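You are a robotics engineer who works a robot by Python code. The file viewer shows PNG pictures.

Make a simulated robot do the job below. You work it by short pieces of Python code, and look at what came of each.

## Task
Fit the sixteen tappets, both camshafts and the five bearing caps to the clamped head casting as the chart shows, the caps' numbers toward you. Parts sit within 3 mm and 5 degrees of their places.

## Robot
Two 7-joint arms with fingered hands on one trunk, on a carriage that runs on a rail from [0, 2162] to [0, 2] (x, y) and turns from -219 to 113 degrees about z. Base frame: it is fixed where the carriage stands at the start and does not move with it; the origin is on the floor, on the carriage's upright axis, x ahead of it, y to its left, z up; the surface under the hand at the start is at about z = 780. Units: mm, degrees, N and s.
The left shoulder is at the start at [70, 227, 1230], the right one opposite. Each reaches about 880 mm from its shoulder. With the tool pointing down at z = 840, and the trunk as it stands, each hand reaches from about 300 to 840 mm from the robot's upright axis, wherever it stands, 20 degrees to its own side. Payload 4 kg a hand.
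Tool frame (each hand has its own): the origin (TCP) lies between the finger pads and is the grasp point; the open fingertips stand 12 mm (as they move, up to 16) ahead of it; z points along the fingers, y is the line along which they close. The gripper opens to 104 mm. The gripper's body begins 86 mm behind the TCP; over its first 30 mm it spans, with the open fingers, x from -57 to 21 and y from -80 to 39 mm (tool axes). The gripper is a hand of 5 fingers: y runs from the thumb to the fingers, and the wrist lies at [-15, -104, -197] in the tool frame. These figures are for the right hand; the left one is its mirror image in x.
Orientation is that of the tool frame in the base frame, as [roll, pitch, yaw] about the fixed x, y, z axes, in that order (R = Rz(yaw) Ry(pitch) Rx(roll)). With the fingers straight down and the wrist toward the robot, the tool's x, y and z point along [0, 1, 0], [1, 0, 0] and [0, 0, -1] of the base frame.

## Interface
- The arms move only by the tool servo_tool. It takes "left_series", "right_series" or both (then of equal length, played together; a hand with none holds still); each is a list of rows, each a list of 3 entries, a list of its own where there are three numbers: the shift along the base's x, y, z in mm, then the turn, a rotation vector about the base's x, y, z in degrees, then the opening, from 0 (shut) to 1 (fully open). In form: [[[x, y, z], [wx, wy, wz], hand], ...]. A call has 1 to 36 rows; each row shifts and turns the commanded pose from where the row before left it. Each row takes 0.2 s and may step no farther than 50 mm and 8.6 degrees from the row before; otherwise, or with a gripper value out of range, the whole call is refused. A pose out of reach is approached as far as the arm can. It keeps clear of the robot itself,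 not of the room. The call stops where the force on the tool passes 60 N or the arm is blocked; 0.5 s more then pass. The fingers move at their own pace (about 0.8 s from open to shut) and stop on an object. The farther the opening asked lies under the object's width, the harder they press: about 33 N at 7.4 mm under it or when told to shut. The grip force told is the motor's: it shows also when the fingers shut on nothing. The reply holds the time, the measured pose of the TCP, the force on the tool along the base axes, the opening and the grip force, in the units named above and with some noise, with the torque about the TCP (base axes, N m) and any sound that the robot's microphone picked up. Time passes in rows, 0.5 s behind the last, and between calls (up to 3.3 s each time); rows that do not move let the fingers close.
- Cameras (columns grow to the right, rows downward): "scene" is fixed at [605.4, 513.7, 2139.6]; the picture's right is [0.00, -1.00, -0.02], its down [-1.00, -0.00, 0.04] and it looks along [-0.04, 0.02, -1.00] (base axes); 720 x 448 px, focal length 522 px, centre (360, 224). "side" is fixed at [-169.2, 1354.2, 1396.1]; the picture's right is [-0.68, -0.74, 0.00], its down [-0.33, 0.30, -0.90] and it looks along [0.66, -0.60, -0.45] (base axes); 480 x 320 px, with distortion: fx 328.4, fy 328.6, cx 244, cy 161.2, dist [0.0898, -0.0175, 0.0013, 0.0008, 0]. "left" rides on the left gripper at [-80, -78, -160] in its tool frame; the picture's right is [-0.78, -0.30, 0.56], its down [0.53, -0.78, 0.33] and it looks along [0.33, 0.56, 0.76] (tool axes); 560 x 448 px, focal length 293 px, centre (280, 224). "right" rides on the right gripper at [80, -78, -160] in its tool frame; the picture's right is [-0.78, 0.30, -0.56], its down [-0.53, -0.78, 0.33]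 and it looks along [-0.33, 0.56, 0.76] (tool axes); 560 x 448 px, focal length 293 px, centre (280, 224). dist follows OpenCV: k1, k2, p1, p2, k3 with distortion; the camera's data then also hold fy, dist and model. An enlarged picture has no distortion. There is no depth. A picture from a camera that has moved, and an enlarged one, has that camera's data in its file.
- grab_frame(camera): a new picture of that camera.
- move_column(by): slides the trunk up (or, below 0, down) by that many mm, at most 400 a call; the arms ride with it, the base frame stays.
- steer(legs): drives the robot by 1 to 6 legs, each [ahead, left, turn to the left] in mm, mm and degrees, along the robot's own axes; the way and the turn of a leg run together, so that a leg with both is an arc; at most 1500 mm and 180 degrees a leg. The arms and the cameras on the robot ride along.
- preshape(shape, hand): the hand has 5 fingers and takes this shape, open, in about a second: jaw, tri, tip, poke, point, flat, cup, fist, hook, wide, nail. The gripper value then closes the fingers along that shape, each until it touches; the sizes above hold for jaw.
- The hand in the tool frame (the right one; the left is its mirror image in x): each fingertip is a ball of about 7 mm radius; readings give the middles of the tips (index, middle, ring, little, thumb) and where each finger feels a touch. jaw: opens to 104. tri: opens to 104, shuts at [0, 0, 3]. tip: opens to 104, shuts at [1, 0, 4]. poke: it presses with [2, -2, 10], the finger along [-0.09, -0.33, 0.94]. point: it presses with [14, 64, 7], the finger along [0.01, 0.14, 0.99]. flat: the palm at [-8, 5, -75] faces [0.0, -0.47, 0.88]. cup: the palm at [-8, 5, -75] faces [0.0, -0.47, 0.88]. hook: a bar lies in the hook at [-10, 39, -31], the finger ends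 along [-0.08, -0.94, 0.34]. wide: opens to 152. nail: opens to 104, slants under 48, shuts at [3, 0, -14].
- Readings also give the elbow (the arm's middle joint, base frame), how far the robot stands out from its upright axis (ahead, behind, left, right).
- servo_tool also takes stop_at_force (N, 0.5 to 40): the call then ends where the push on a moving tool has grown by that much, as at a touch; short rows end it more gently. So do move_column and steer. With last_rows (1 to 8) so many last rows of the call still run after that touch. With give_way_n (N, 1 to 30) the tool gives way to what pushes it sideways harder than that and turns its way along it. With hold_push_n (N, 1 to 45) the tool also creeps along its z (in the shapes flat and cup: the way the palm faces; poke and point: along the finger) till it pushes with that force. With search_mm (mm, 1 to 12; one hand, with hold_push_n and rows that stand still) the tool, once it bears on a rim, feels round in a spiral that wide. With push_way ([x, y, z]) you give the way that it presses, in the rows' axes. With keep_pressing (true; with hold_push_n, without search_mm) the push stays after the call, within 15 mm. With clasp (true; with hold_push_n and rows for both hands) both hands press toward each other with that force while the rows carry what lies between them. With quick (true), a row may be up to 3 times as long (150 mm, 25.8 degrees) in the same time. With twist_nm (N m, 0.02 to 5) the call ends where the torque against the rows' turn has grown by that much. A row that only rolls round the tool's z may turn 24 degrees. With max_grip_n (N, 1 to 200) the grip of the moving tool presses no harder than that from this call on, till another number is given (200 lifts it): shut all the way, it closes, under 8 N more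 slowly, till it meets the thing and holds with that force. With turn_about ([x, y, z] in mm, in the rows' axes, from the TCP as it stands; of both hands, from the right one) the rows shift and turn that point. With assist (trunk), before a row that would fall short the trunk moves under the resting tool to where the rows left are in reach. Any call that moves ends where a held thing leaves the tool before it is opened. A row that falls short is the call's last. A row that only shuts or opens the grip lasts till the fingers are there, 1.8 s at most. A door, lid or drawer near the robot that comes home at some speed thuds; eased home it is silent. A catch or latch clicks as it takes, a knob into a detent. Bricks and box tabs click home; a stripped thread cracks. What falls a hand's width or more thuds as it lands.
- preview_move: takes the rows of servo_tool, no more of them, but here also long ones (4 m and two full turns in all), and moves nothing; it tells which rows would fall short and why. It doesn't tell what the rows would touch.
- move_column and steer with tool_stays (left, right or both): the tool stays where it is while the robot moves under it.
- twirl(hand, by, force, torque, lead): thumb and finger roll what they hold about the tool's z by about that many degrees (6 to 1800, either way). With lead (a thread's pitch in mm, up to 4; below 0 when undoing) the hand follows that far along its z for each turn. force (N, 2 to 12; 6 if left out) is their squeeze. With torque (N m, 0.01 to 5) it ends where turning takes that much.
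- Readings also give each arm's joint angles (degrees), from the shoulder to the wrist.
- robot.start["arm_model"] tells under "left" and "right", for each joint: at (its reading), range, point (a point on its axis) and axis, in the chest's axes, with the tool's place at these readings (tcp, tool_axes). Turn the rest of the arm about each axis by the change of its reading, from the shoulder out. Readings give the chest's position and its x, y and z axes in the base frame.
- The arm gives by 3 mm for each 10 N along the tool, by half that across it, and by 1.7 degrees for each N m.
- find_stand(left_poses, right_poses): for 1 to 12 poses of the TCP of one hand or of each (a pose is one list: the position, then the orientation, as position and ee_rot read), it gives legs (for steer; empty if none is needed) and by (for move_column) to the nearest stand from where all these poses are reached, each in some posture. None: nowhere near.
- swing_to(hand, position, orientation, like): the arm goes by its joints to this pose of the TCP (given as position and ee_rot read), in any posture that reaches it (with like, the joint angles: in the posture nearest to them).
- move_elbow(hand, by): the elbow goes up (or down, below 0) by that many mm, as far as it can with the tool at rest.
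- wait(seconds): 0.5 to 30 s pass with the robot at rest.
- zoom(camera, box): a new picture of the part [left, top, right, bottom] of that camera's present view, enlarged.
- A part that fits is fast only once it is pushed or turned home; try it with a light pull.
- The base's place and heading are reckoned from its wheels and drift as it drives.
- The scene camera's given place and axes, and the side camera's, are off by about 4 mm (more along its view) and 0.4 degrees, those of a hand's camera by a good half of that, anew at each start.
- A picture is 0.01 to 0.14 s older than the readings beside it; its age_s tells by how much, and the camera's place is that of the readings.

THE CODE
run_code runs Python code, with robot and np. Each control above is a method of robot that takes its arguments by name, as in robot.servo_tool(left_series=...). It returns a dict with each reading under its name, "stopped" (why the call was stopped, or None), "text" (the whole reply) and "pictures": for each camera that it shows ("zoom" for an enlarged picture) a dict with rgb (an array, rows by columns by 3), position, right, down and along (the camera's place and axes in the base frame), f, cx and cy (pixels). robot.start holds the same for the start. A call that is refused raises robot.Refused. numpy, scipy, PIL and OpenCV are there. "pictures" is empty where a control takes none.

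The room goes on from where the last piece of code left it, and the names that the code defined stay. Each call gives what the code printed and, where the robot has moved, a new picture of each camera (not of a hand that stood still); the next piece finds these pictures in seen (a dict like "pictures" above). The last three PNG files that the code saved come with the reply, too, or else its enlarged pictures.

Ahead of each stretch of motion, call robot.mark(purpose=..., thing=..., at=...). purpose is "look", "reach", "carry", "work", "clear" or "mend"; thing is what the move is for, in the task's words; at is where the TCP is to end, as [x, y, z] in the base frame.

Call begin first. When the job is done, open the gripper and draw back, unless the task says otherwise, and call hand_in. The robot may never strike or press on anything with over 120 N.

Request:
begin()

```text
The code runs in /workdir/runs/start0.
time: 0.0
left_position: [415.5, 391.7, 1070.4]
left_ee_rot: [180.0, 0.0, 90.0]
left_contact_force: [0.1, 0.3, -1.5]
left_ft_torque: [0.01, 0.01, -0.04]
left_grip_width: 103.4
left_grasp_force: 0.0
left_shape: jaw
left_fingertips: [[-6.3, 58.3, 3.3], [11.6, 59.9, 3.7], [27.5, 59.8, -0.6], [43.1, 57.2, -19.1], [-0.3, -58.6, 2.0]]
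left_joint angles: [-5.5, 65.4, 29.0, 132.4, 66.1, -90.6, 27.6]
left_elbow: [74.6, 540.0, 1095.2]
right_position: [623.1, 21.5, 1099.2]
right_ee_rot: [180.0, 0.0, 89.9]
right_contact_force: [0.4, -0.1, 0.2]
right_ft_torque: [0.01, 0.02, -0.03]
right_grip_width: 103.5
right_grasp_force: 0.0
right_shape: jaw
right_fingertips: [[6.4, 58.1, 3.5], [-11.1, 59.2, 4.1], [-28.4, 58.4, 0.2], [-42.5, 57.1, -19.3], [-0.1, -58.6, 2.3]]
right_joint angles: [98.4, 14.8, -90.0, 86.3, -117.4, 81.2, -106.4]
right_elbow: [399.4, -290.8, 1280.0]
trunk travel left (down, up): [-725.0, 215.0]
robot x, y, heading: [-0.4, -1.0, 0.1]
stands out: [700.0, 228.0, 2380.0, 353.0]
chest position: [-0.5, 1.1, 1229.9]
chest axes: [[1.0, 0.0, 0.0], [0.0, 1.0, 0.0], [0.0, 0.0, 1.0]]
at 0 s; pictures: scene, right, left, side
```

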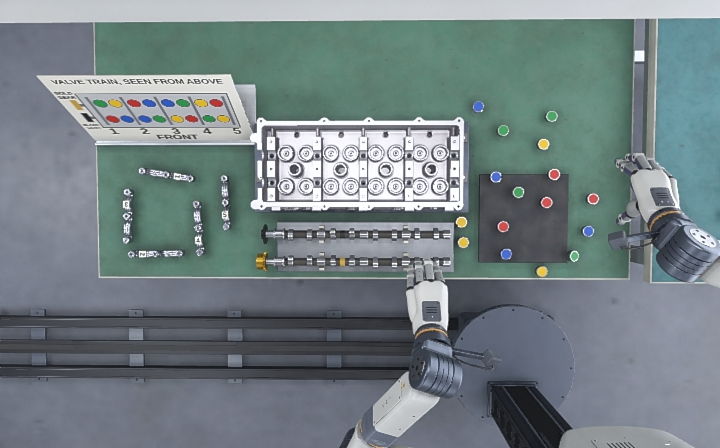

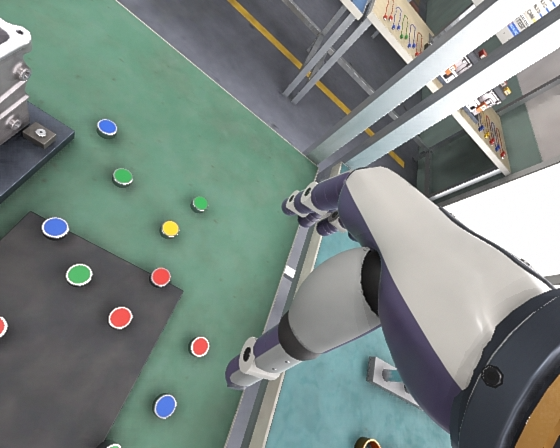

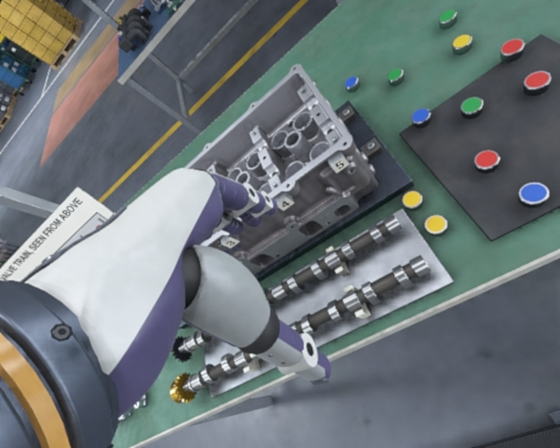

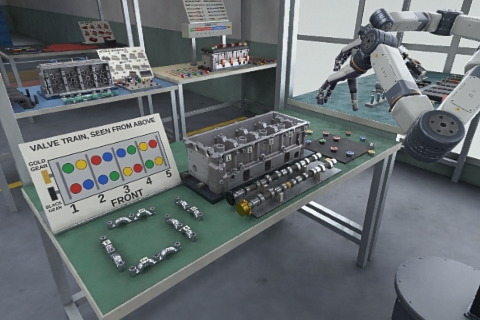

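```python
import numpy as np, cv2, json
from PIL import Image
print({k:(v if k not in('pictures','text') else None) for k,v in robot.start.items()})
def sv(p,name): Image.fromarray(p['rgb']).save(name)
def info(p): return {k:(np.round(v,4).tolist() if isinstance(v,(list,np.ndarray)) else v) for k,v in p.items() if k!='rgb'}
Z={}
def zm(cam,box,name):
    r=robot.zoom(camera=cam,box=box); p=r['pictures']['zoom']; Z[name]=p; sv(p,name+'.png'); print(name,p['rgb'].shape,info(p)); return p
zm('scene',[30,60,270,160],'chart')
zm('scene',[245,105,485,285],'head')
zm('side',[10,100,200,240],'chart2')
```

```text
{'stopped': None, 'text': None, 'time': 0.0, 'left_position': [415.5, 391.7, 1070.4], 'left_ee_rot': [180.0, 0.0, 90.0], 'left_contact_force': [0.1, 0.3, -1.5], 'left_ft_torque': [0.01, 0.01, -0.04], 'left_grip_width': 103.4, 'left_grasp_force': 0.0, 'left_shape': 'jaw', 'left_fingertips': [[-6.3, 58.3, 3.3], [11.6, 59.9, 3.7], [27.5, 59.8, -0.6], [43.1, 57.2, -19.1], [-0.3, -58.6, 2.0]], 'left_joint angles': [-5.5, 65.4, 29.0, 132.4, 66.1, -90.6, 27.6], 'left_elbow': [74.6, 540.0, 1095.2], 'right_position': [623.1, 21.5, 1099.2], 'right_ee_rot': [180.0, 0.0, 89.9], 'right_contact_force': [0.4, -0.1, 0.2], 'right_ft_torque': [0.01, 0.02, -0.03], 'right_grip_width': 103.5, 'right_grasp_force': 0.0, 'right_shape': 'jaw', 'right_fingertips': [[6.4, 58.1, 3.5], [-11.1, 59.2, 4.1], [-28.4, 58.4, 0.2], [-42.5, 57.1, -19.3], [-0.1, -58.6, 2.3]], 'right_joint angles': [98.4, 14.8, -90.0, 86.3, -117.4, 81.2, -106.4], 'right_elbow': [399.4, -290.8, 1280.0], 'trunk travel left (down, up)': [-725.0, 215.0], 'robot x, y, heading': [-0.4, -1.0, 0.1], 'stands out': [700.0, 228.0, 2380.0, 353.0], 'chest position': [-0.5, 1.1, 1229.9], 'chest axes': [[1.0, 0.0, 0.0], [0.0, 1.0, 0.0], [0.0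, 0.0, 1.0]], 'pictures': None, 'arm_model': {'left': {'at': [-5.51, 65.41, 29.03, 132.37, 66.07, -90.61, 27.62], 'range': [[-66.0, 170.0], [-23.0, 147.0], [-147.0, 147.0], [2.0, 144.0], [-164.0, 164.0], [-115.0, 115.0], [-172.0, 172.0]], 'point': [[70.0, 155.0, 0.0], [70.0, 225.0, 0.0], [65.9, 317.7, -42.2], [74.6, 538.2, -133.7], [158.1, 506.9, -79.6], [310.7, 406.0, 38.3], [343.8, 406.0, -5.6]], 'axis': [[0.0, -1.0, 0.0], [0.9954, 0.0, -0.096], [0.04, -0.9093, 0.4142], [0.4067, -0.3638, -0.838], [-0.7012, 0.4636, -0.5417], [-0.3703, -0.886, -0.2791], [-0.6018, 0.0, 0.7986]], 'slides': [False, False, False, False, False, False, False], 'tcp': [415.2, 391.0, -159.0], 'tool_axes': [[0.0, 1.0, 0.0], [1.0, 0.0, 0.0], [0.0, 0.0, -1.0]]}, 'right': {'at': [98.35, 14.8, -89.96, 86.25, -117.37, 81.22, -106.43], 'range': [[-66.0, 170.0], [-23.0, 147.0], [-147.0, 147.0], [2.0, 144.0], [-164.0, 164.0], [-115.0, 115.0], [-172.0, 172.0]], 'point': [[70.0, -155.0, 0.0], [70.0, -225.0, 0.0], [167.5, -251.1, 14.3], [400.3, -292.5, 48.5], [451.2, -201.8, 56.1], [519.7, 4.5, 66.3], [552.8, 4.5, 22.3]], 'axis': [[0.0, -1.0, 0.0], [0.1453, 0.0, -0.9894], [0.9565, -0.2555, 0.1405], [-0.1455, -0.0006, 0.9894], [0.3147, 0.9481, 0.0469], [-0.7661, 0.2828, -0.5772], [0.6019, 0.0007, -0.7986]], 'slides': [False, False, False, False, False, False, False], 'tcp': [624.2, 19.6, -131.0], 'tool_axes': [[-0.0004, 1.0, 0.0005], [1.0, 0.0004, 0.0001], [0.0001, 0.0005, -1.0]]}}}
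chart (448, 720, 3) {'position': [605.4, 513.7, 2139.6], 'right': [0.0002, -0.9997, -0.023], 'down': [-0.9994, -0.001, 0.0357], 'along': [-0.0357, 0.0229, -0.9991], 'f': 1565.3, 'cx': 990.0, 'cy': 566.0, 'age_s': 0.077}
head (448, 720, 3) {'position': [605.4, 513.7, 2139.6], 'right': [0.0002, -0.9997, -0.023], 'down': [-0.9994, -0.001, 0.0357], 'along': [-0.0357, 0.0229, -0.9991], 'f': 1298.6, 'cx': 347.6, 'cy': 296.2, 'age_s': 0.077}
chart2 (320, 480, 3) {'position': [-169.2, 1354.2, 1396.1], 'right': [-0.6759, -0.737, 0.0], 'down': [-0.3287, 0.3015, -0.895], 'along': [0.6596, -0.605, -0.446], 'f': 755.4, 'cx': 547.3, 'cy': 140.0, 'age_s': 0.064}
at 0 s; pictures: chart.png, head.png, chart2.png
```

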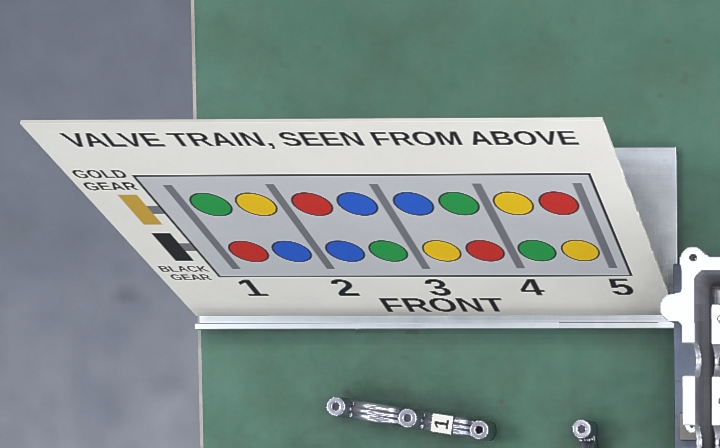

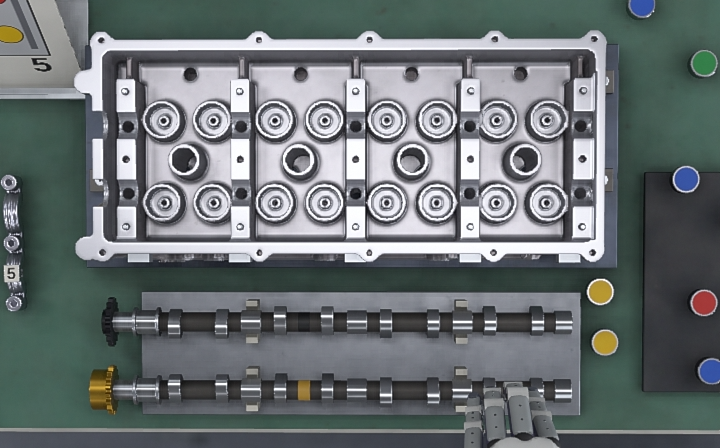

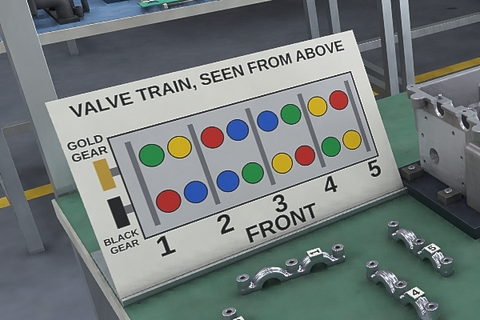

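```python
zm('scene',[245,110,365,215],'headL')
zm('scene',[355,110,475,215],'headR')
zm('scene',[110,160,245,265],'caps')
```

```text
headL (448, 720, 3) {'position': [605.4, 513.7, 2139.6], 'right': [0.0002, -0.9997, -0.023], 'down': [-0.9994, -0.001, 0.0357], 'along': [-0.0357, 0.0229, -0.9991], 'f': 2226.1, 'cx': 594.7, 'cy': 486.4, 'age_s': 0.077}
headR (448, 720, 3) {'position': [605.4, 513.7, 2139.6], 'right': [0.0002, -0.9997, -0.023], 'down': [-0.9994, -0.001, 0.0357], 'along': [-0.0357, 0.0229, -0.9991], 'f': 2226.1, 'cx': 125.3, 'cy': 486.4, 'age_s': 0.077}
caps (448, 720, 3) {'position': [605.4, 513.7, 2139.6], 'right': [0.0002, -0.9997, -0.023], 'down': [-0.9994, -0.001, 0.0357], 'along': [-0.0357, 0.0229, -0.9991], 'f': 2226.1, 'cx': 1138.7, 'cy': 273.1, 'age_s': 0.077}
at 0 s; pictures: headL.png, headR.png, caps.png
```

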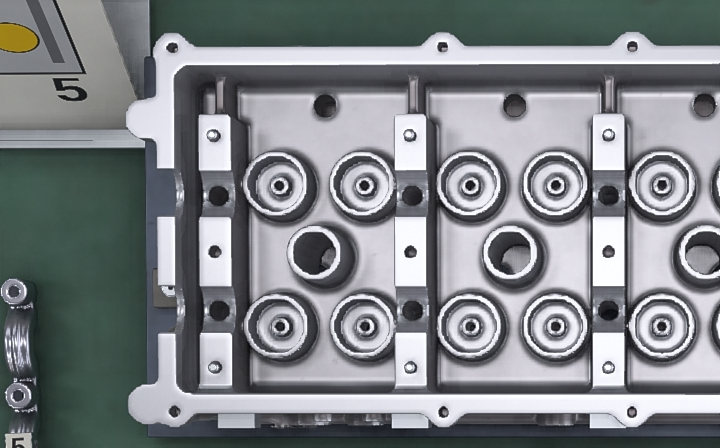

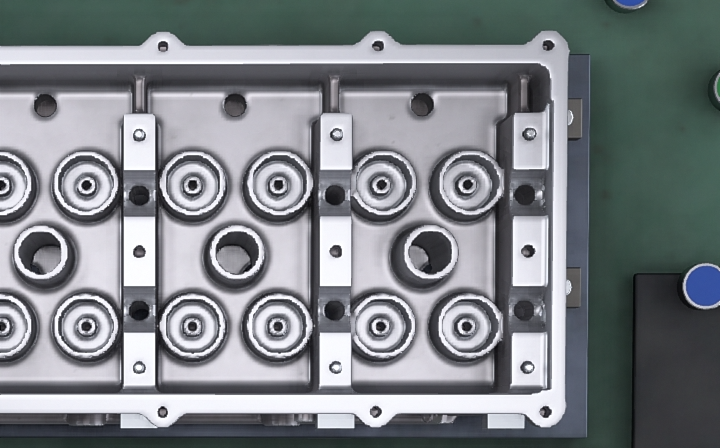

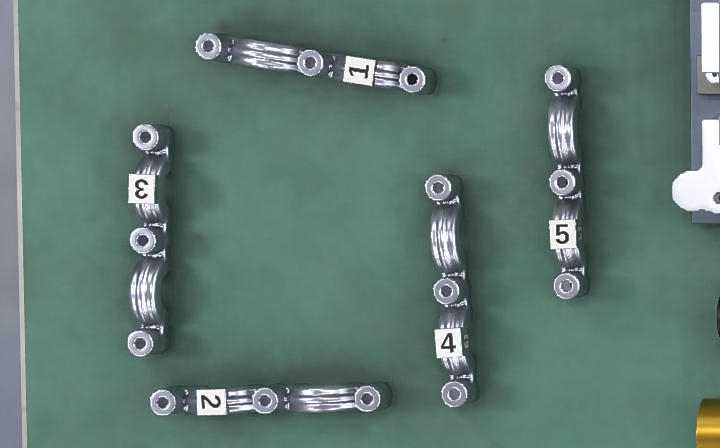

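```python
zm('side',[180,105,320,205],'s_head')
zm('side',[90,190,210,280],'s_caps')
zm('side',[220,140,350,225],'s_cams')
```

```text
s_head (320, 480, 3) {'position': [-169.2, 1354.2, 1396.1], 'right': [-0.6759, -0.737, 0.0], 'down': [-0.3287, 0.3015, -0.895], 'along': [0.6596, -0.605, -0.446], 'f': 1053.2, 'cx': 221.1, 'cy': 179.7, 'age_s': 0.064}
s_caps (320, 480, 3) {'position': [-169.2, 1354.2, 1396.1], 'right': [-0.6759, -0.737, 0.0], 'down': [-0.3287, 0.3015, -0.895], 'along': [0.6596, -0.605, -0.446], 'f': 1180.8, 'cx': 572.3, 'cy': -101.4, 'age_s': 0.064}
s_cams (320, 480, 3) {'position': [-169.2, 1354.2, 1396.1], 'right': [-0.6759, -0.737, 0.0], 'down': [-0.3287, 0.3015, -0.895], 'along': [0.6596, -0.605, -0.446], 'f': 1223.0, 'cx': 89.1, 'cy': 81.2, 'age_s': 0.064}
at 0 s; pictures: s_head.png, s_caps.png, s_cams.png
```

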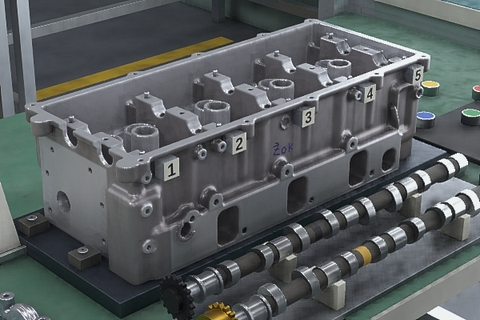

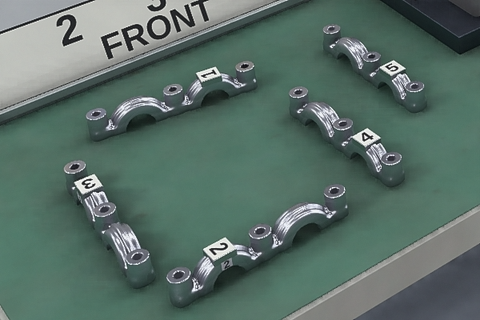

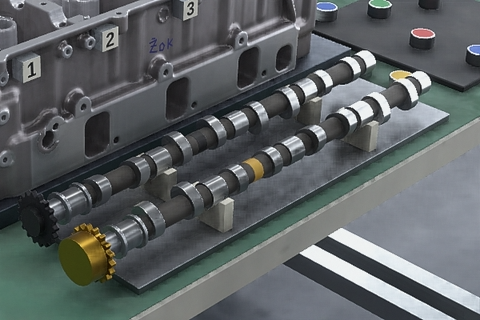

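```python
zm('left',[180,50,400,226],'l_head')
zm('left',[380,120,560,264],'l_tap')
zm('right',[30,190,200,340],'r_tap')
```

```text
l_head (448, 560, 3) {'position': [337.8, 311.6, 1230.9], 'right': [-0.2956, -0.7761, -0.5571], 'down': [-0.7772, 0.5344, -0.3322], 'along': [0.5555, 0.3347, -0.7611], 'f': 745.7, 'cx': 254.5, 'cy': 442.9, 'age_s': 0.035}
l_tap (448, 560, 3) {'position': [337.8, 311.6, 1230.9], 'right': [-0.2956, -0.7761, -0.5571], 'down': [-0.7772, 0.5344, -0.3322], 'along': [0.5555, 0.3347, -0.7611], 'f': 911.4, 'cx': -311.1, 'cy': 323.6, 'age_s': 0.035}
r_tap (448, 560, 3) {'position': [545.3, 101.9, 1259.9], 'right': [0.2973, -0.7763, 0.5559], 'down': [-0.7776, -0.5347, -0.3307], 'along': [0.5539, -0.334, -0.7626], 'f': 875.0, 'cx': 772.8, 'cy': 101.5, 'age_s': 0.048}
at 0 s; pictures: l_head.png, l_tap.png, r_tap.png
```

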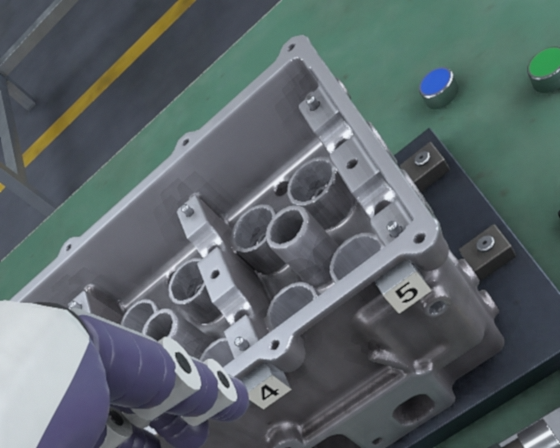

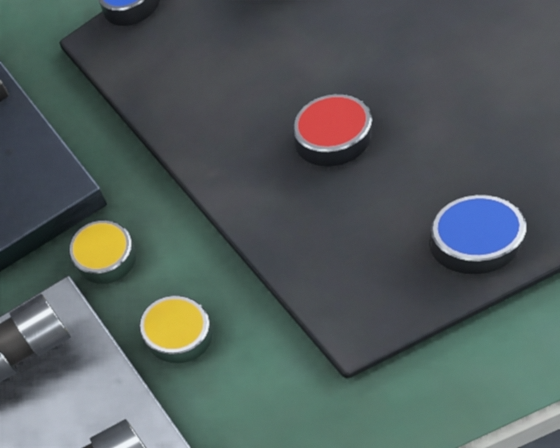

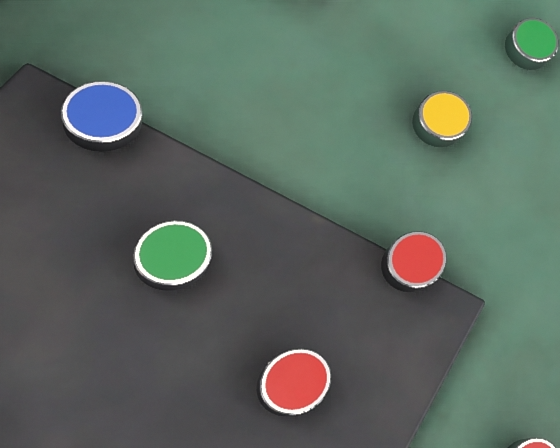

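```python
def ray(p,u,v):
    d=np.array(p['right'])*(u-p['cx'])/p['f']+np.array(p['down'])*(v-p['cy'])/p.get('fy',p['f'])+np.array(p['along'])
    return np.array(p['position'],float),d/np.linalg.norm(d)
def proj(p,X):
    d=np.asarray(X,float)-np.array(p['position']); z=d@np.array(p['along'])
    return np.stack([p['cx']+p['f']*(d@np.array(p['right']))/z,p['cy']+p['f']*(d@np.array(p['down']))/z],-1)
def onz(p,u,v,z):
    o,d=ray(p,u,v); return o+d*(z-o[2])/d[2]
def tri(rs):
    A=np.zeros((3,3));b=np.zeros(3)
    for o,d in rs:
        M=np.eye(3)-np.outer(d,d);A+=M;b+=M@o
    X=np.linalg.solve(A,b)
    return X,[np.linalg.norm(np.cross(X-o,d)) for o,d in rs]
def zq(cam,box):
    return robot.zoom(camera=cam,box=[float(b) for b in box])['pictures']['zoom']
def blobs(p,minA=100):
    hsv=cv2.cvtColor(p['rgb'],cv2.COLOR_RGB2HSV).astype(int);H,S,V=hsv[...,0],hsv[...,1],hsv[...,2]
    ms={'R':((H<8)|(H>170))&(S>100)&(V>110),'Y':(H>15)&(H<32)&(S>120)&(V>130),'G':(H>55)&(H<76)&(S>115)&(V>115),'B':(H>104)&(H<120)&(S>120)&(V>120)}
    out=[]
    for c,m in ms.items():
        m=cv2.morphologyEx(m.astype(np.uint8),cv2.MORPH_OPEN,np.ones((3,3),np.uint8))
        n,l,st,ce=cv2.connectedComponentsWithStats(m)
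        for i in range(1,n):
            x,y,w,h,a=st[i]
            if a>=minA and x>0 and y>0 and x+w<m.shape[1] and y+h<m.shape[0]: out.append((c,ce[i],a,w,h))
    return out
p=zq('scene',[445,90,610,290]); sv(p,'t.png'); print(info(p))
T=[]
for c,ce,a,w,h in blobs(p,100):
    X=onz(p,*ce,800);T.append((c,X));print(c,ce.round(1),a,w,h,X.round(1))
for cam in ['left','right']:
    p=robot.start['pictures'][cam]; print(cam,info(p))
    for c,ce,a,w,h in blobs(p,40):
        print(c,ce.round(1),a,w,h,onz(p,*ce,800).round(1))
```

```text
{'position': [605.4, 513.7, 2139.6], 'right': [0.0002, -0.9997, -0.023], 'down': [-0.9994, -0.001, 0.0357], 'along': [-0.0357, 0.0229, -0.9991], 'f': 1168.7, 'cx': -15.2, 'cy': 300.2, 'age_s': 0.077}
R [419.7 188.5] 319 20 20 [684.8  51.3 800. ]
R [506.9 243.4] 310 19 20 [622.6 -47.6 800. ]
R [402.7 251.6] 323 20 20 [613.2  69.5 800. ]
R [305.4 305.7] 321 20 20 [551.7 178.8 800. ]
Y [395.9 120.9] 305 19 19 [761.1  79.  800. ]
Y [212.  295.9] 291 19 19 [562.7 284.9 800. ]
Y [216.1 341.5] 297 19 20 [510.5 279.9 800. ]
Y [392.2 406.6] 314 20 20 [436.4  79.1 800. ]
G [414.3  58.2] 291 19 19 [831.5  59.3 800. ]
G [305.5  89.9] 296 20 19 [796.3 181.1 800. ]
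G [339.4 228.8] 283 19 19 [639.2 141.3 800. ]
G [465.6 371.8] 107 10 13 [476.5  -3.3 800. ]
B [249.5  36.8] 334 20 21 [856.3 244.6 800. ]
B [289.1 194.4] 306 19 20 [678.2 198.4 800. ]
B [496.5 316. ] 314 20 19 [540.2 -37.2 800. ]
B [312.1 367.4] 327 21 20 [481.  170.5 800. ]
left {'position': [337.8, 311.6, 1230.9], 'right': [-0.2956, -0.7761, -0.5571], 'down': [-0.7772, 0.5344, -0.3322], 'along': [0.5555, 0.3347, -0.7611], 'f': 293.0, 'cx': 280.0, 'cy': 224.0, 'age_s': 0.035}
R [511.6  46.1] 193 20 13 [680.   51.6 800. ]
R [536.7  79.3] 246 22 15 [608.   69.7 800. ]
R [486.2 158.5] 250 21 16 [545.9 179.5 800. ]
Y [283.7  19.4] 123 27 27 [1217.1  272.8  800. ]
Y [461.1  40.8] 126 15 11 [750.   81.7 800. ]
Y [258.5  44.3] 47 10 10 [1217.  365.  800.]
Y [236.3  66.1] 160 29 29 [1217.3  452.   800. ]
Y [208.  94.] 119 25 25 [1217.1  572.1  800. ]
Y [139. 162.] 79 17 17 [1216.7  918.2  800. ]
Y [411.5 198.3] 160 16 13 [553.3 285.1 800. ]
Y [435.2 223.6] 188 17 14 [501.  280.1 800. ]
Y [ 26.2 382.6] 704 37 34 [ 705.2 1530.2  800. ]
Y [176.1 395.9] 58 9 8 [454.  836.2 800. ]
G [446.6  14.9] 102 14 11 [820.7  61.5 800. ]
G [393.8  73.8] 89 12 10 [785.8 183.1 800. ]
G [471.  104.4] 164 17 12 [634.2 142.  800. ]
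B [350.   81.5] 84 11 10 [845.1 246.5 800. ]
B [419.8 114.9] 155 16 13 [673.6 199.6 800. ]
B [533.4 192.5] 314 24 16 [474.7 171.  800. ]
right {'position': [545.3, 101.9, 1259.9], 'right': [0.2973, -0.7763, 0.5559], 'down': [-0.7776, -0.5347, -0.3307], 'along': [0.5539, -0.334, -0.7626], 'f': 293.0, 'cx': 280.0, 'cy': 224.0, 'age_s': 0.048}
R [160.5 276.1] 200 16 15 [674.5  52.6 800. ]
R [120.  317.3] 276 19 18 [601.8  70.4 800. ]
R [199.8 346.1] 185 15 17 [610.2 -48.5 800. ]
Y [332.5  96.8] 188 32 31 [1381.7 -111.5  800. ]
Y [170.1 227.8] 160 15 14 [749.1  78.5 800. ]
G [122.8 175.5] 147 15 12 [784.5 180.1 800. ]
G [200.5 202.4] 108 12 12 [819.7  58.5 800. ]
G [ 78.6 274. ] 238 20 15 [628.4 143.4 800. ]
B [107.1 126.2] 143 15 12 [844.7 243.9 800. ]
B [ 54.9 226.7] 268 21 16 [668.1 201.2 800. ]
B [165. 406.] 259 17 19 [527.5 -38.2 800. ]
at 0 s; pictures: t.png
```

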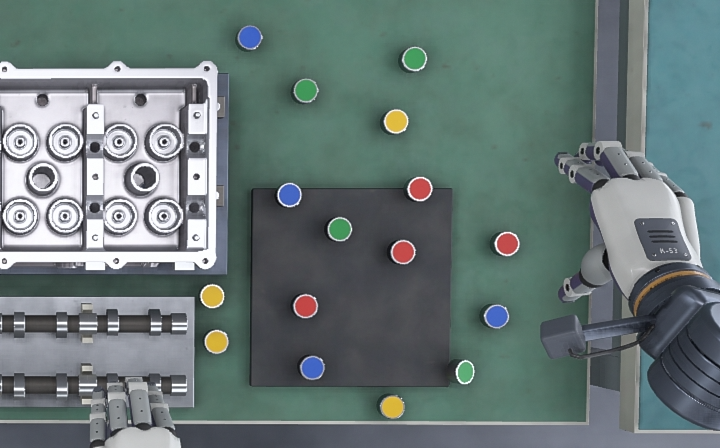

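```python
zm('scene',[520,220,620,282],'g1')
zm('right',[50,370,150,448],'g2')
zm('side',[315,125,385,170],'g3')
```

```text
g1 (448, 720, 3) {'position': [605.4, 513.7, 2139.6], 'right': [0.0002, -0.9997, -0.023], 'down': [-0.9994, -0.001, 0.0357], 'along': [-0.0357, 0.0229, -0.9991], 'f': 3756.6, 'cx': -1152.0, 'cy': 29.6, 'age_s': 0.077}
g2 (448, 560, 3) {'position': [545.3, 101.9, 1259.9], 'right': [0.2973, -0.7763, 0.5559], 'down': [-0.7776, -0.5347, -0.3307], 'along': [0.5539, -0.334, -0.7626], 'f': 1640.6, 'cx': 1288.0, 'cy': -806.4, 'age_s': 0.048}
g3 (320, 480, 3) {'position': [-169.2, 1354.2, 1396.1], 'right': [-0.6759, -0.737, 0.0], 'down': [-0.3287, 0.3015, -0.895], 'along': [0.6596, -0.605, -0.446], 'f': 2313.5, 'cx': -497.5, 'cy': 256.0, 'age_s': 0.064}
at 0 s; pictures: g1.png, g2.png, g3.png
```

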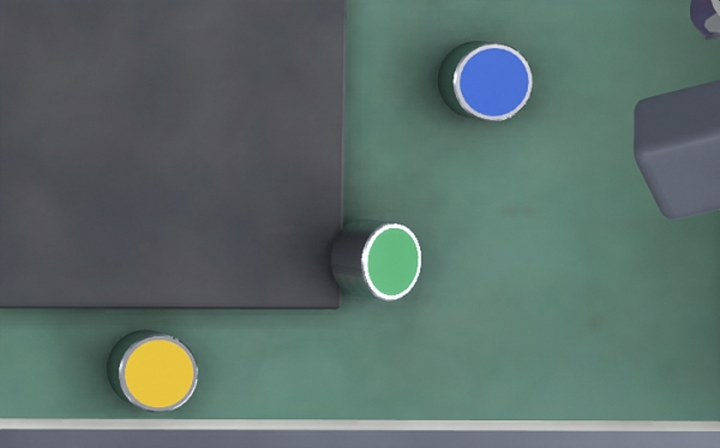

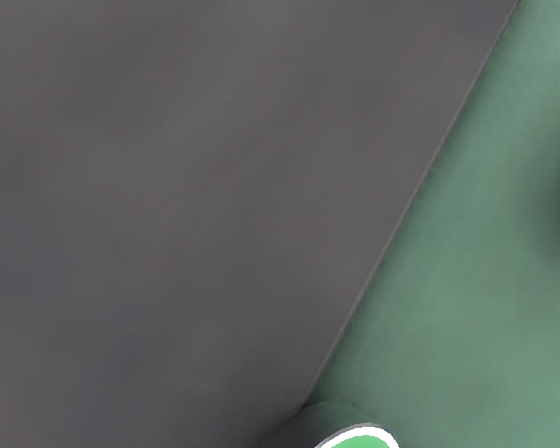

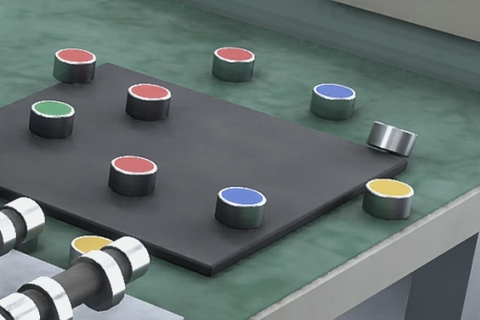

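```python
names=['R0','R1','R2','R3','Y0','Y1','Y2','Y3','G0','G1','G2','G3','B0','B1','B2','B3']
TP={n:T[i][1].copy() for i,n in enumerate(names)}
SZ={'scene':(720,448),'side':(480,320),'left':(560,448),'right':(560,448)}
cur={c:robot.grab_frame(camera=c)['pictures'][c] for c in SZ}
print(info(cur['side']))
def projd(p,X):
    if 'dist' not in p: return proj(p,X)
    d=np.asarray(X,float)-np.array(p['position']); z=d@np.array(p['along']); x=d@np.array(p['right'])/z;y=d@np.array(p['down'])/z
    k1,k2,p1,p2,k3=p['dist'];r2=x*x+y*y;s=1+k1*r2+k2*r2*r2
    return np.array([p['cx']+p['f']*(x*s+2*p1*x*y+p2*(r2+2*x*x)),p['cy']+p.get('fy',p['f'])*(y*s+p1*(r2+2*y*y)+2*p2*x*y)])
def zat(cam,X,k=6,p0=None):
    p0=p0 or cur[cam]; W,H=SZ[cam]; u,v=projd(p0,X); w,h=W/k,H/k
    if not(0<u<W and 0<v<H): return None
    l=np.clip(u-w/2,0,W-w);t=np.clip(v-h/2,0,H-h)
    return zq(cam,[l,t,l+w,t+h])
def disc(p,c,X,rad):
    # subpixel disc centre nearest to X
    u=proj(p,X); best=None
    for cc,ce,a,w,h in blobs(p,150):
        if cc==c and np.linalg.norm(ce-u)<rad and (best is None or np.linalg.norm(ce-u)<np.linalg.norm(best[0]-u)): best=(ce,a,w,h)
    return best
OBS=[]
tiles={c:[] for c in SZ}
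for n in names:
    for cam in SZ:
        p=zat(cam,TP[n]+[-8,0,0])
        if p is None: continue
        b=disc(p,n[0],TP[n]+[-8,0,0],70)
        if b is None: continue
        OBS.append((n,cam,p,b[0],b[1:]))
        im=p['rgb'].copy();u,v=b[0].astype(int);cv2.drawMarker(im,(int(u),int(v)),(0,0,0),0,9,1)
        im=np.pad(im,((90,90),(90,90),(0,0)))[v:v+180,u:u+180].copy();cv2.putText(im,n,(2,14),0,.5,(255,255,255));tiles[cam].append(im)
rows=[]
for cam in SZ:
    t=tiles[cam]+[np.zeros((180,180,3),np.uint8)]*(16-len(tiles[cam]))
    rows+= [np.hstack(t[:8]),np.hstack(t[8:])]
Image.fromarray(np.vstack(rows)).save('tiles.png')
```

```text
{'position': [-169.2, 1354.2, 1396.1], 'right': [-0.6759, -0.737, 0.0], 'down': [-0.3287, 0.3015, -0.895], 'along': [0.6596, -0.605, -0.446], 'f': 328.4, 'cx': 244.0, 'cy': 161.2, 'fy': 328.6, 'dist': [0.0898, -0.0175, 0.0013, 0.0008, 0.0], 'model': 'radial', 'age_s': 0.064}
at 0 s; pictures: tiles.png
```

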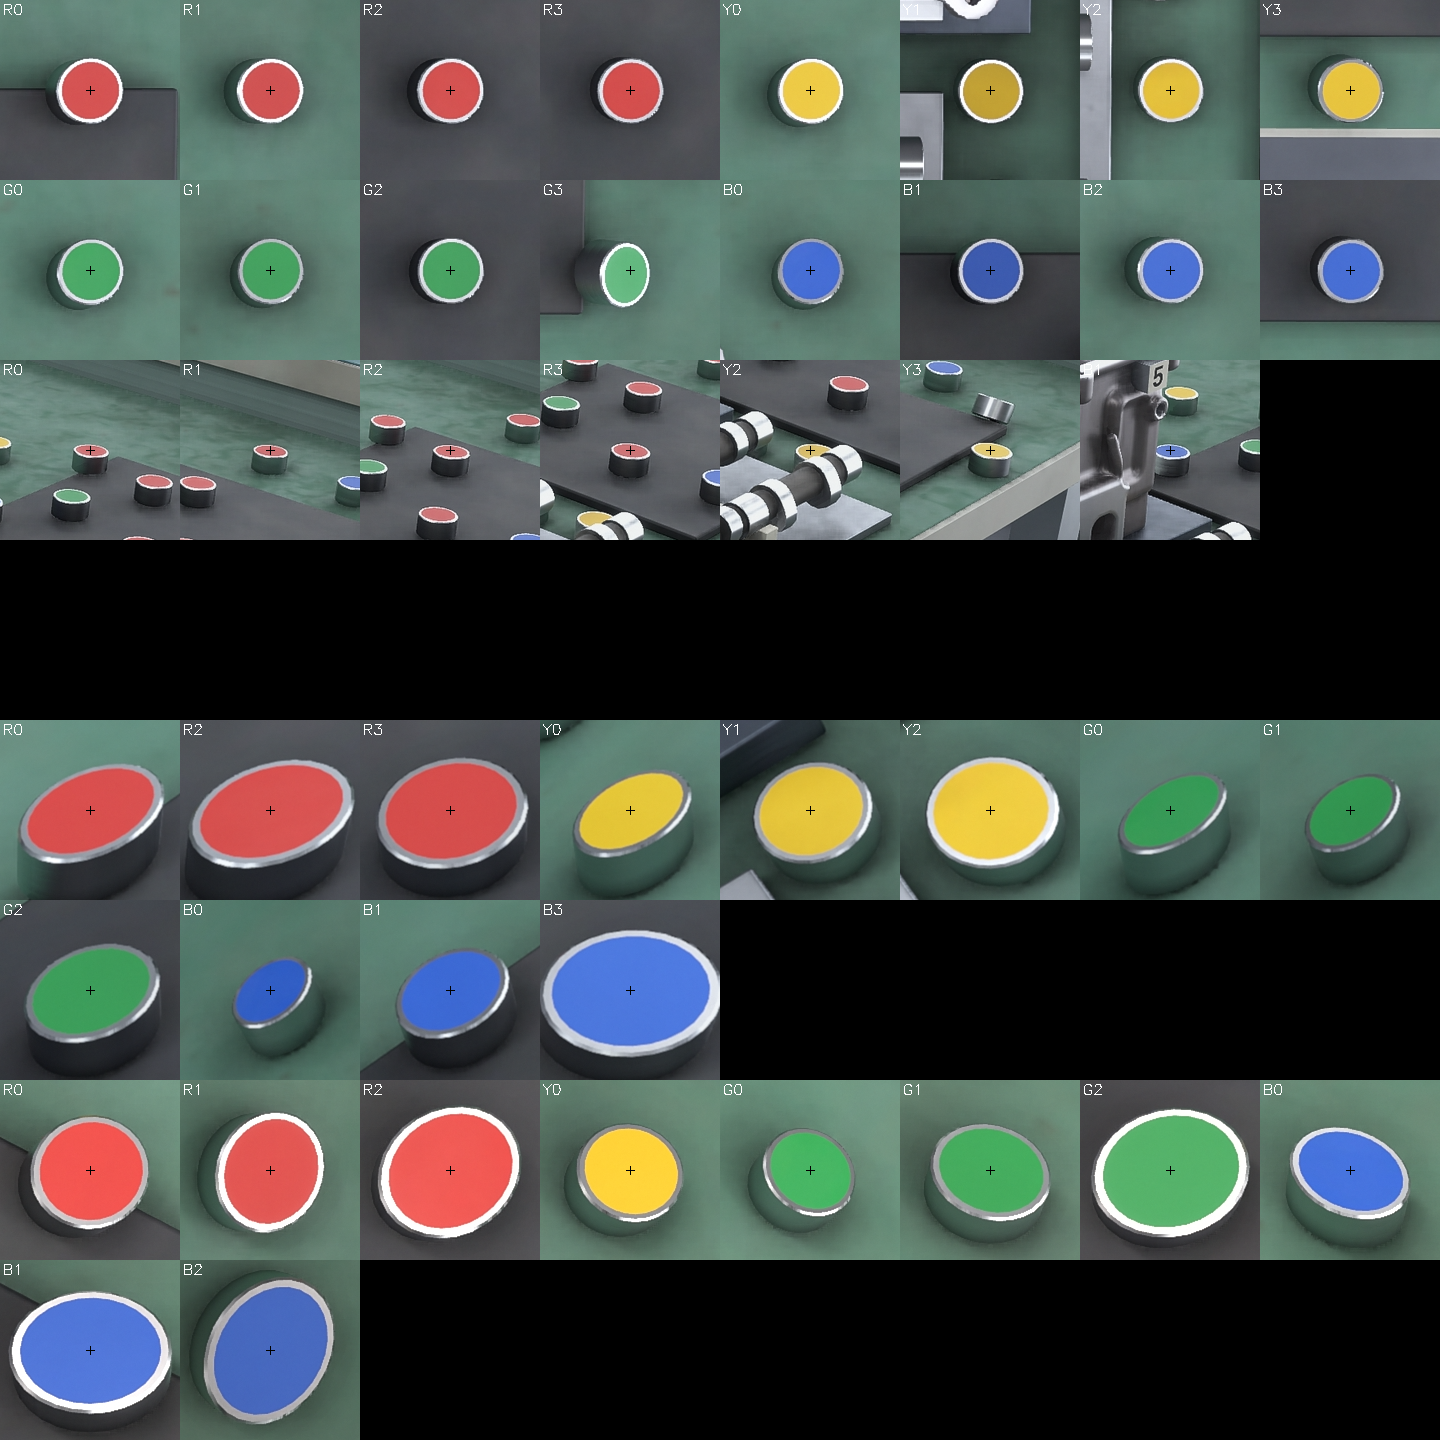

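```python
def mosaic(cam,box,k=6):
    # pinhole mosaic at k times
    W,H=SZ[cam]; w,h=W/k,H/k
    l,t,r,b=box
    base=robot.grab_frame(camera=cam)['pictures'][cam]
    f=base['f']*k
    out=dict(base); out.pop('dist',None); out.pop('fy',None); out['f']=f; out['cx']=(base['cx']-l)*k; out['cy']=(base['cy']-t)*k
    OW,OH=int((r-l)*k),int((b-t)*k); img=np.zeros((OH,OW,3),np.uint8)
    nx=int(np.ceil((r-l)/(w*.9)));ny=int(np.ceil((b-t)/(h*.9)))
    for i in range(nx):
        for j in range(ny):
            ll=min(max(l+i*w*.9-.02*w,0),W-w);tt=min(max(t+j*h*.9-.02*h,0),H-h)
            p=zq(cam,[ll,tt,ll+w,tt+h]); s=f/p['f']
            M=np.array([[s,0,out['cx']-s*p['cx']],[0,s,out['cy']-s*p['cy']]])
            wv=cv2.warpAffine(p['rgb'],M,(OW,OH),flags=cv2.INTER_LINEAR)
            m=cv2.warpAffine(np.full(p['rgb'].shape[:2],255,np.uint8),M,(OW,OH))==255
            img[m]=wv[m]
    out['rgb']=img; return out
M={}
M['sc_head']=mosaic('scene',[245,110,475,275]); sv(M['sc_head'],'a.png')
M['sd_head']=mosaic('side',[175,105,345,225]); sv(M['sd_head'],'b.png')
M['l_head']=mosaic('left',[160,55,460,330],5); sv(M['l_head'],'c.png')
```

```text
at 0 s; pictures: a.png, b.png, c.png
```

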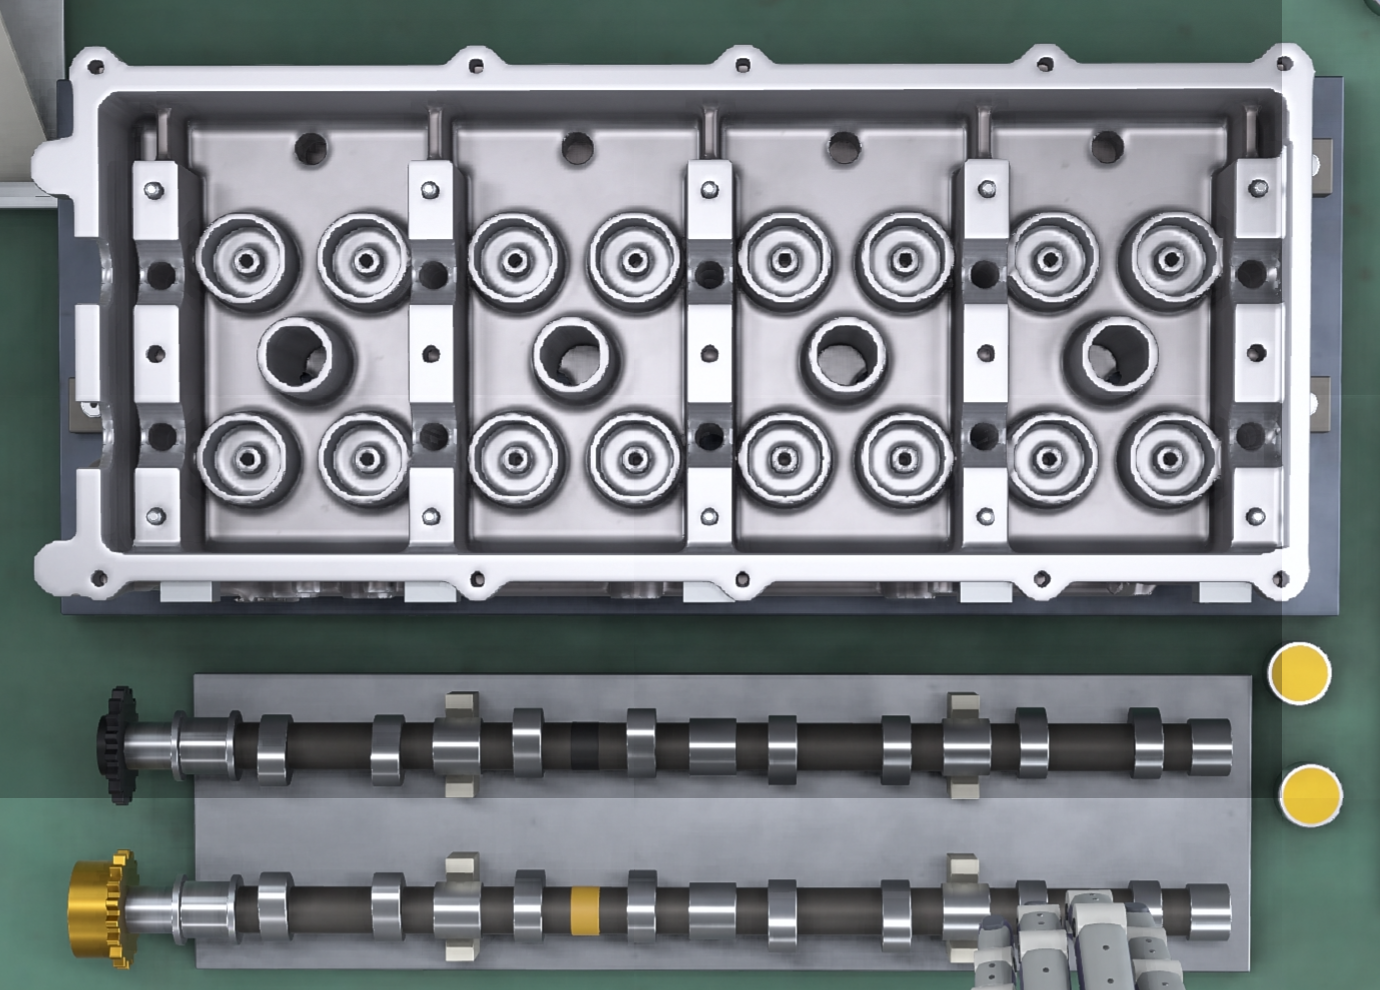

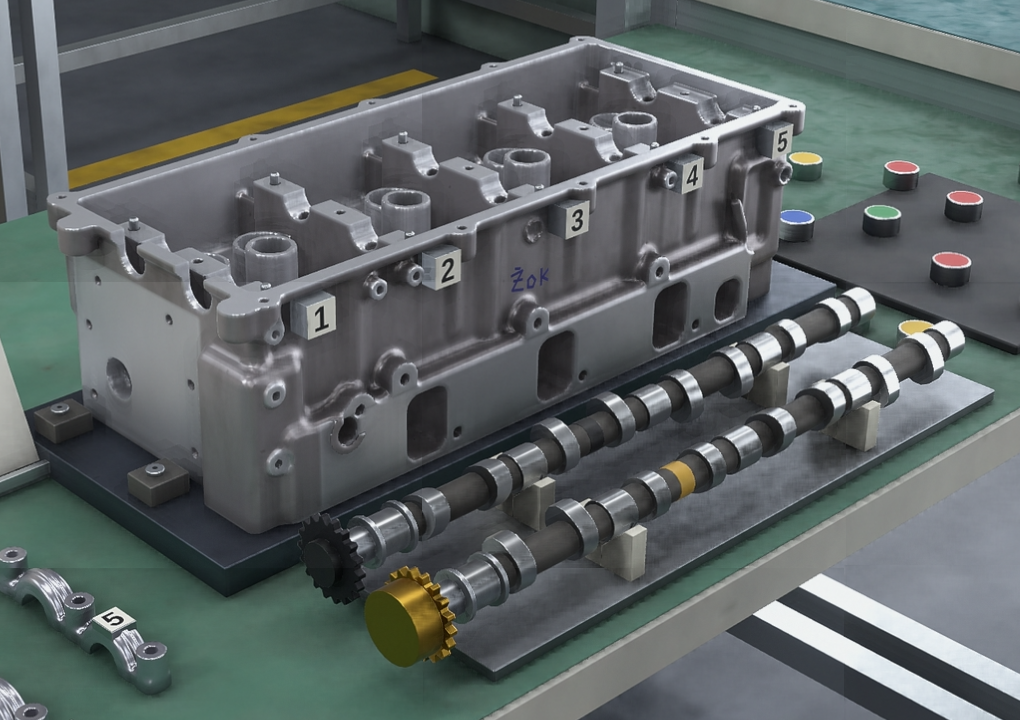

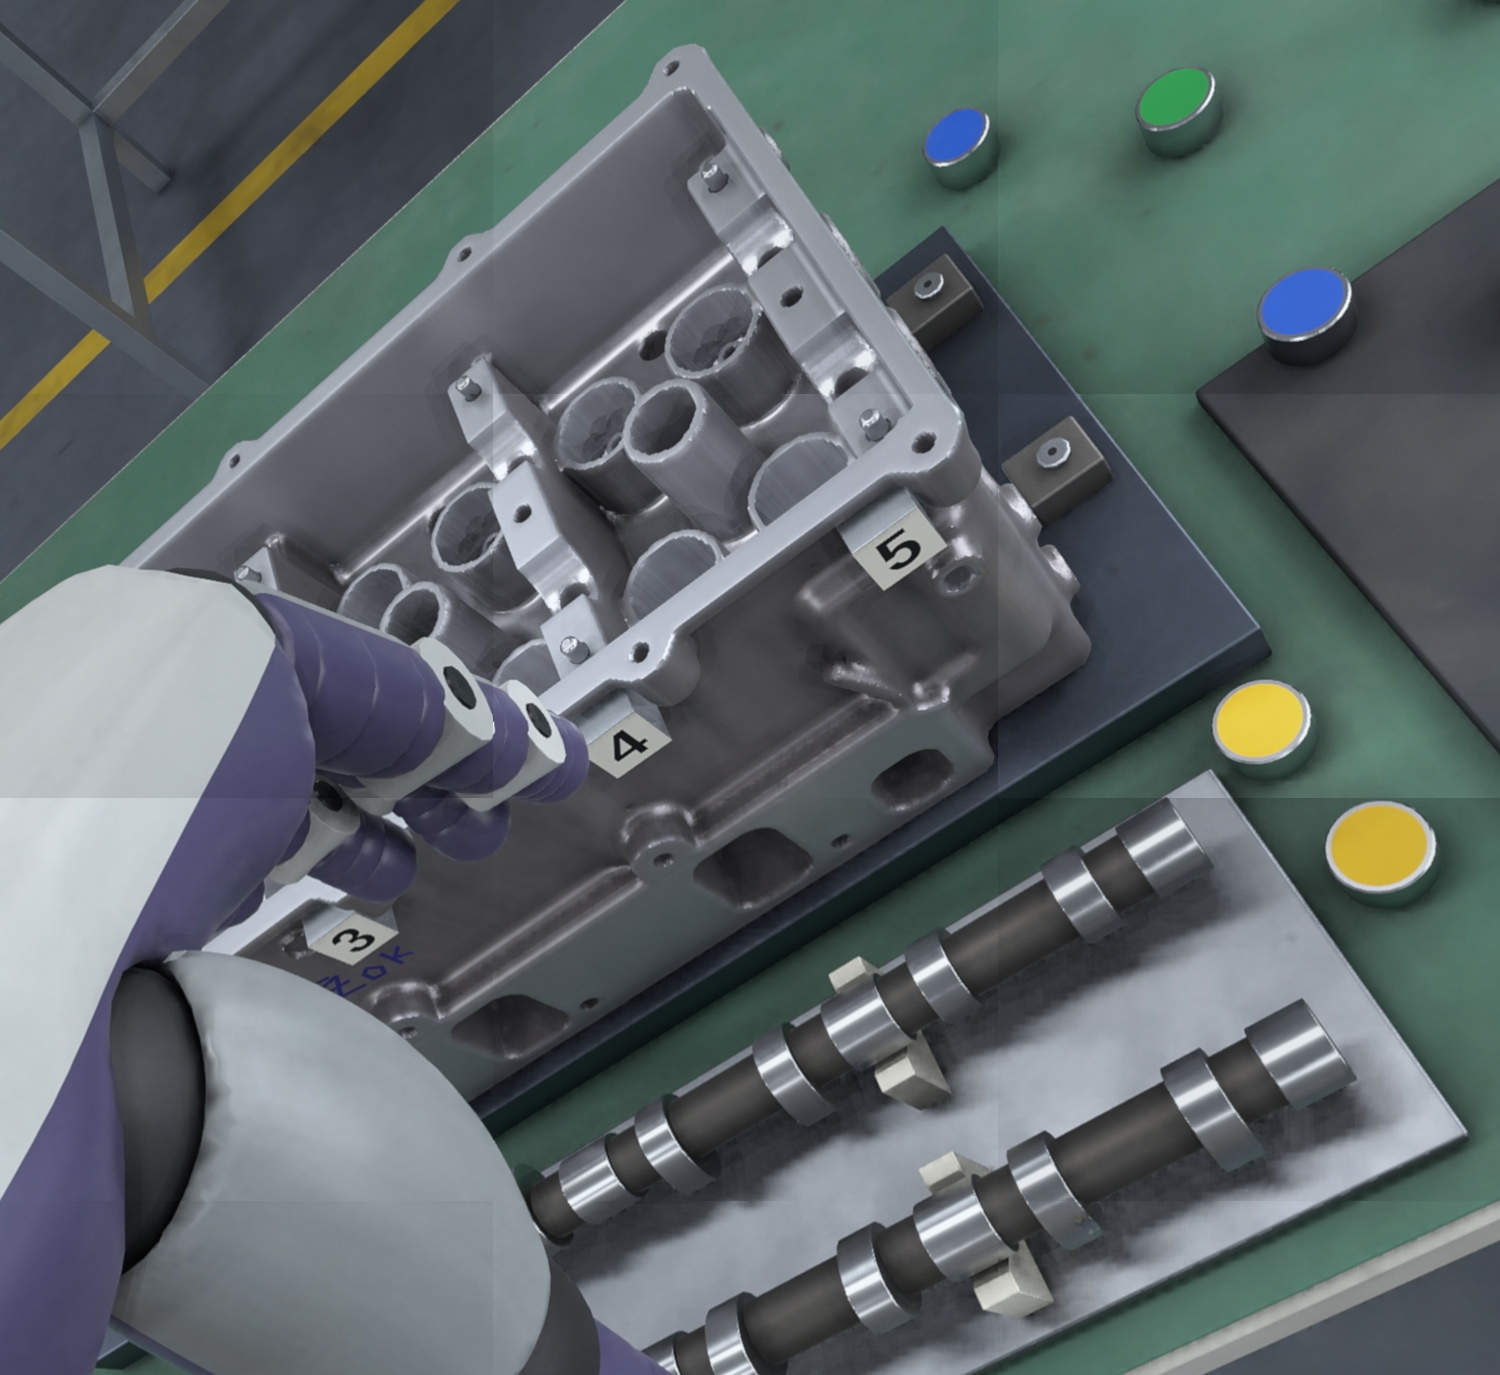

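```python
M['sc_caps']=mosaic('scene',[110,155,245,270]); sv(M['sc_caps'],'a.png')
M['sd_caps']=mosaic('side',[90,185,215,285]); sv(M['sd_caps'],'b.png')
M['r_all']=mosaic('right',[0,10,100,200],5); sv(M['r_all'],'c.png')
```

```text
at 0 s; pictures: a.png, b.png, c.png
```

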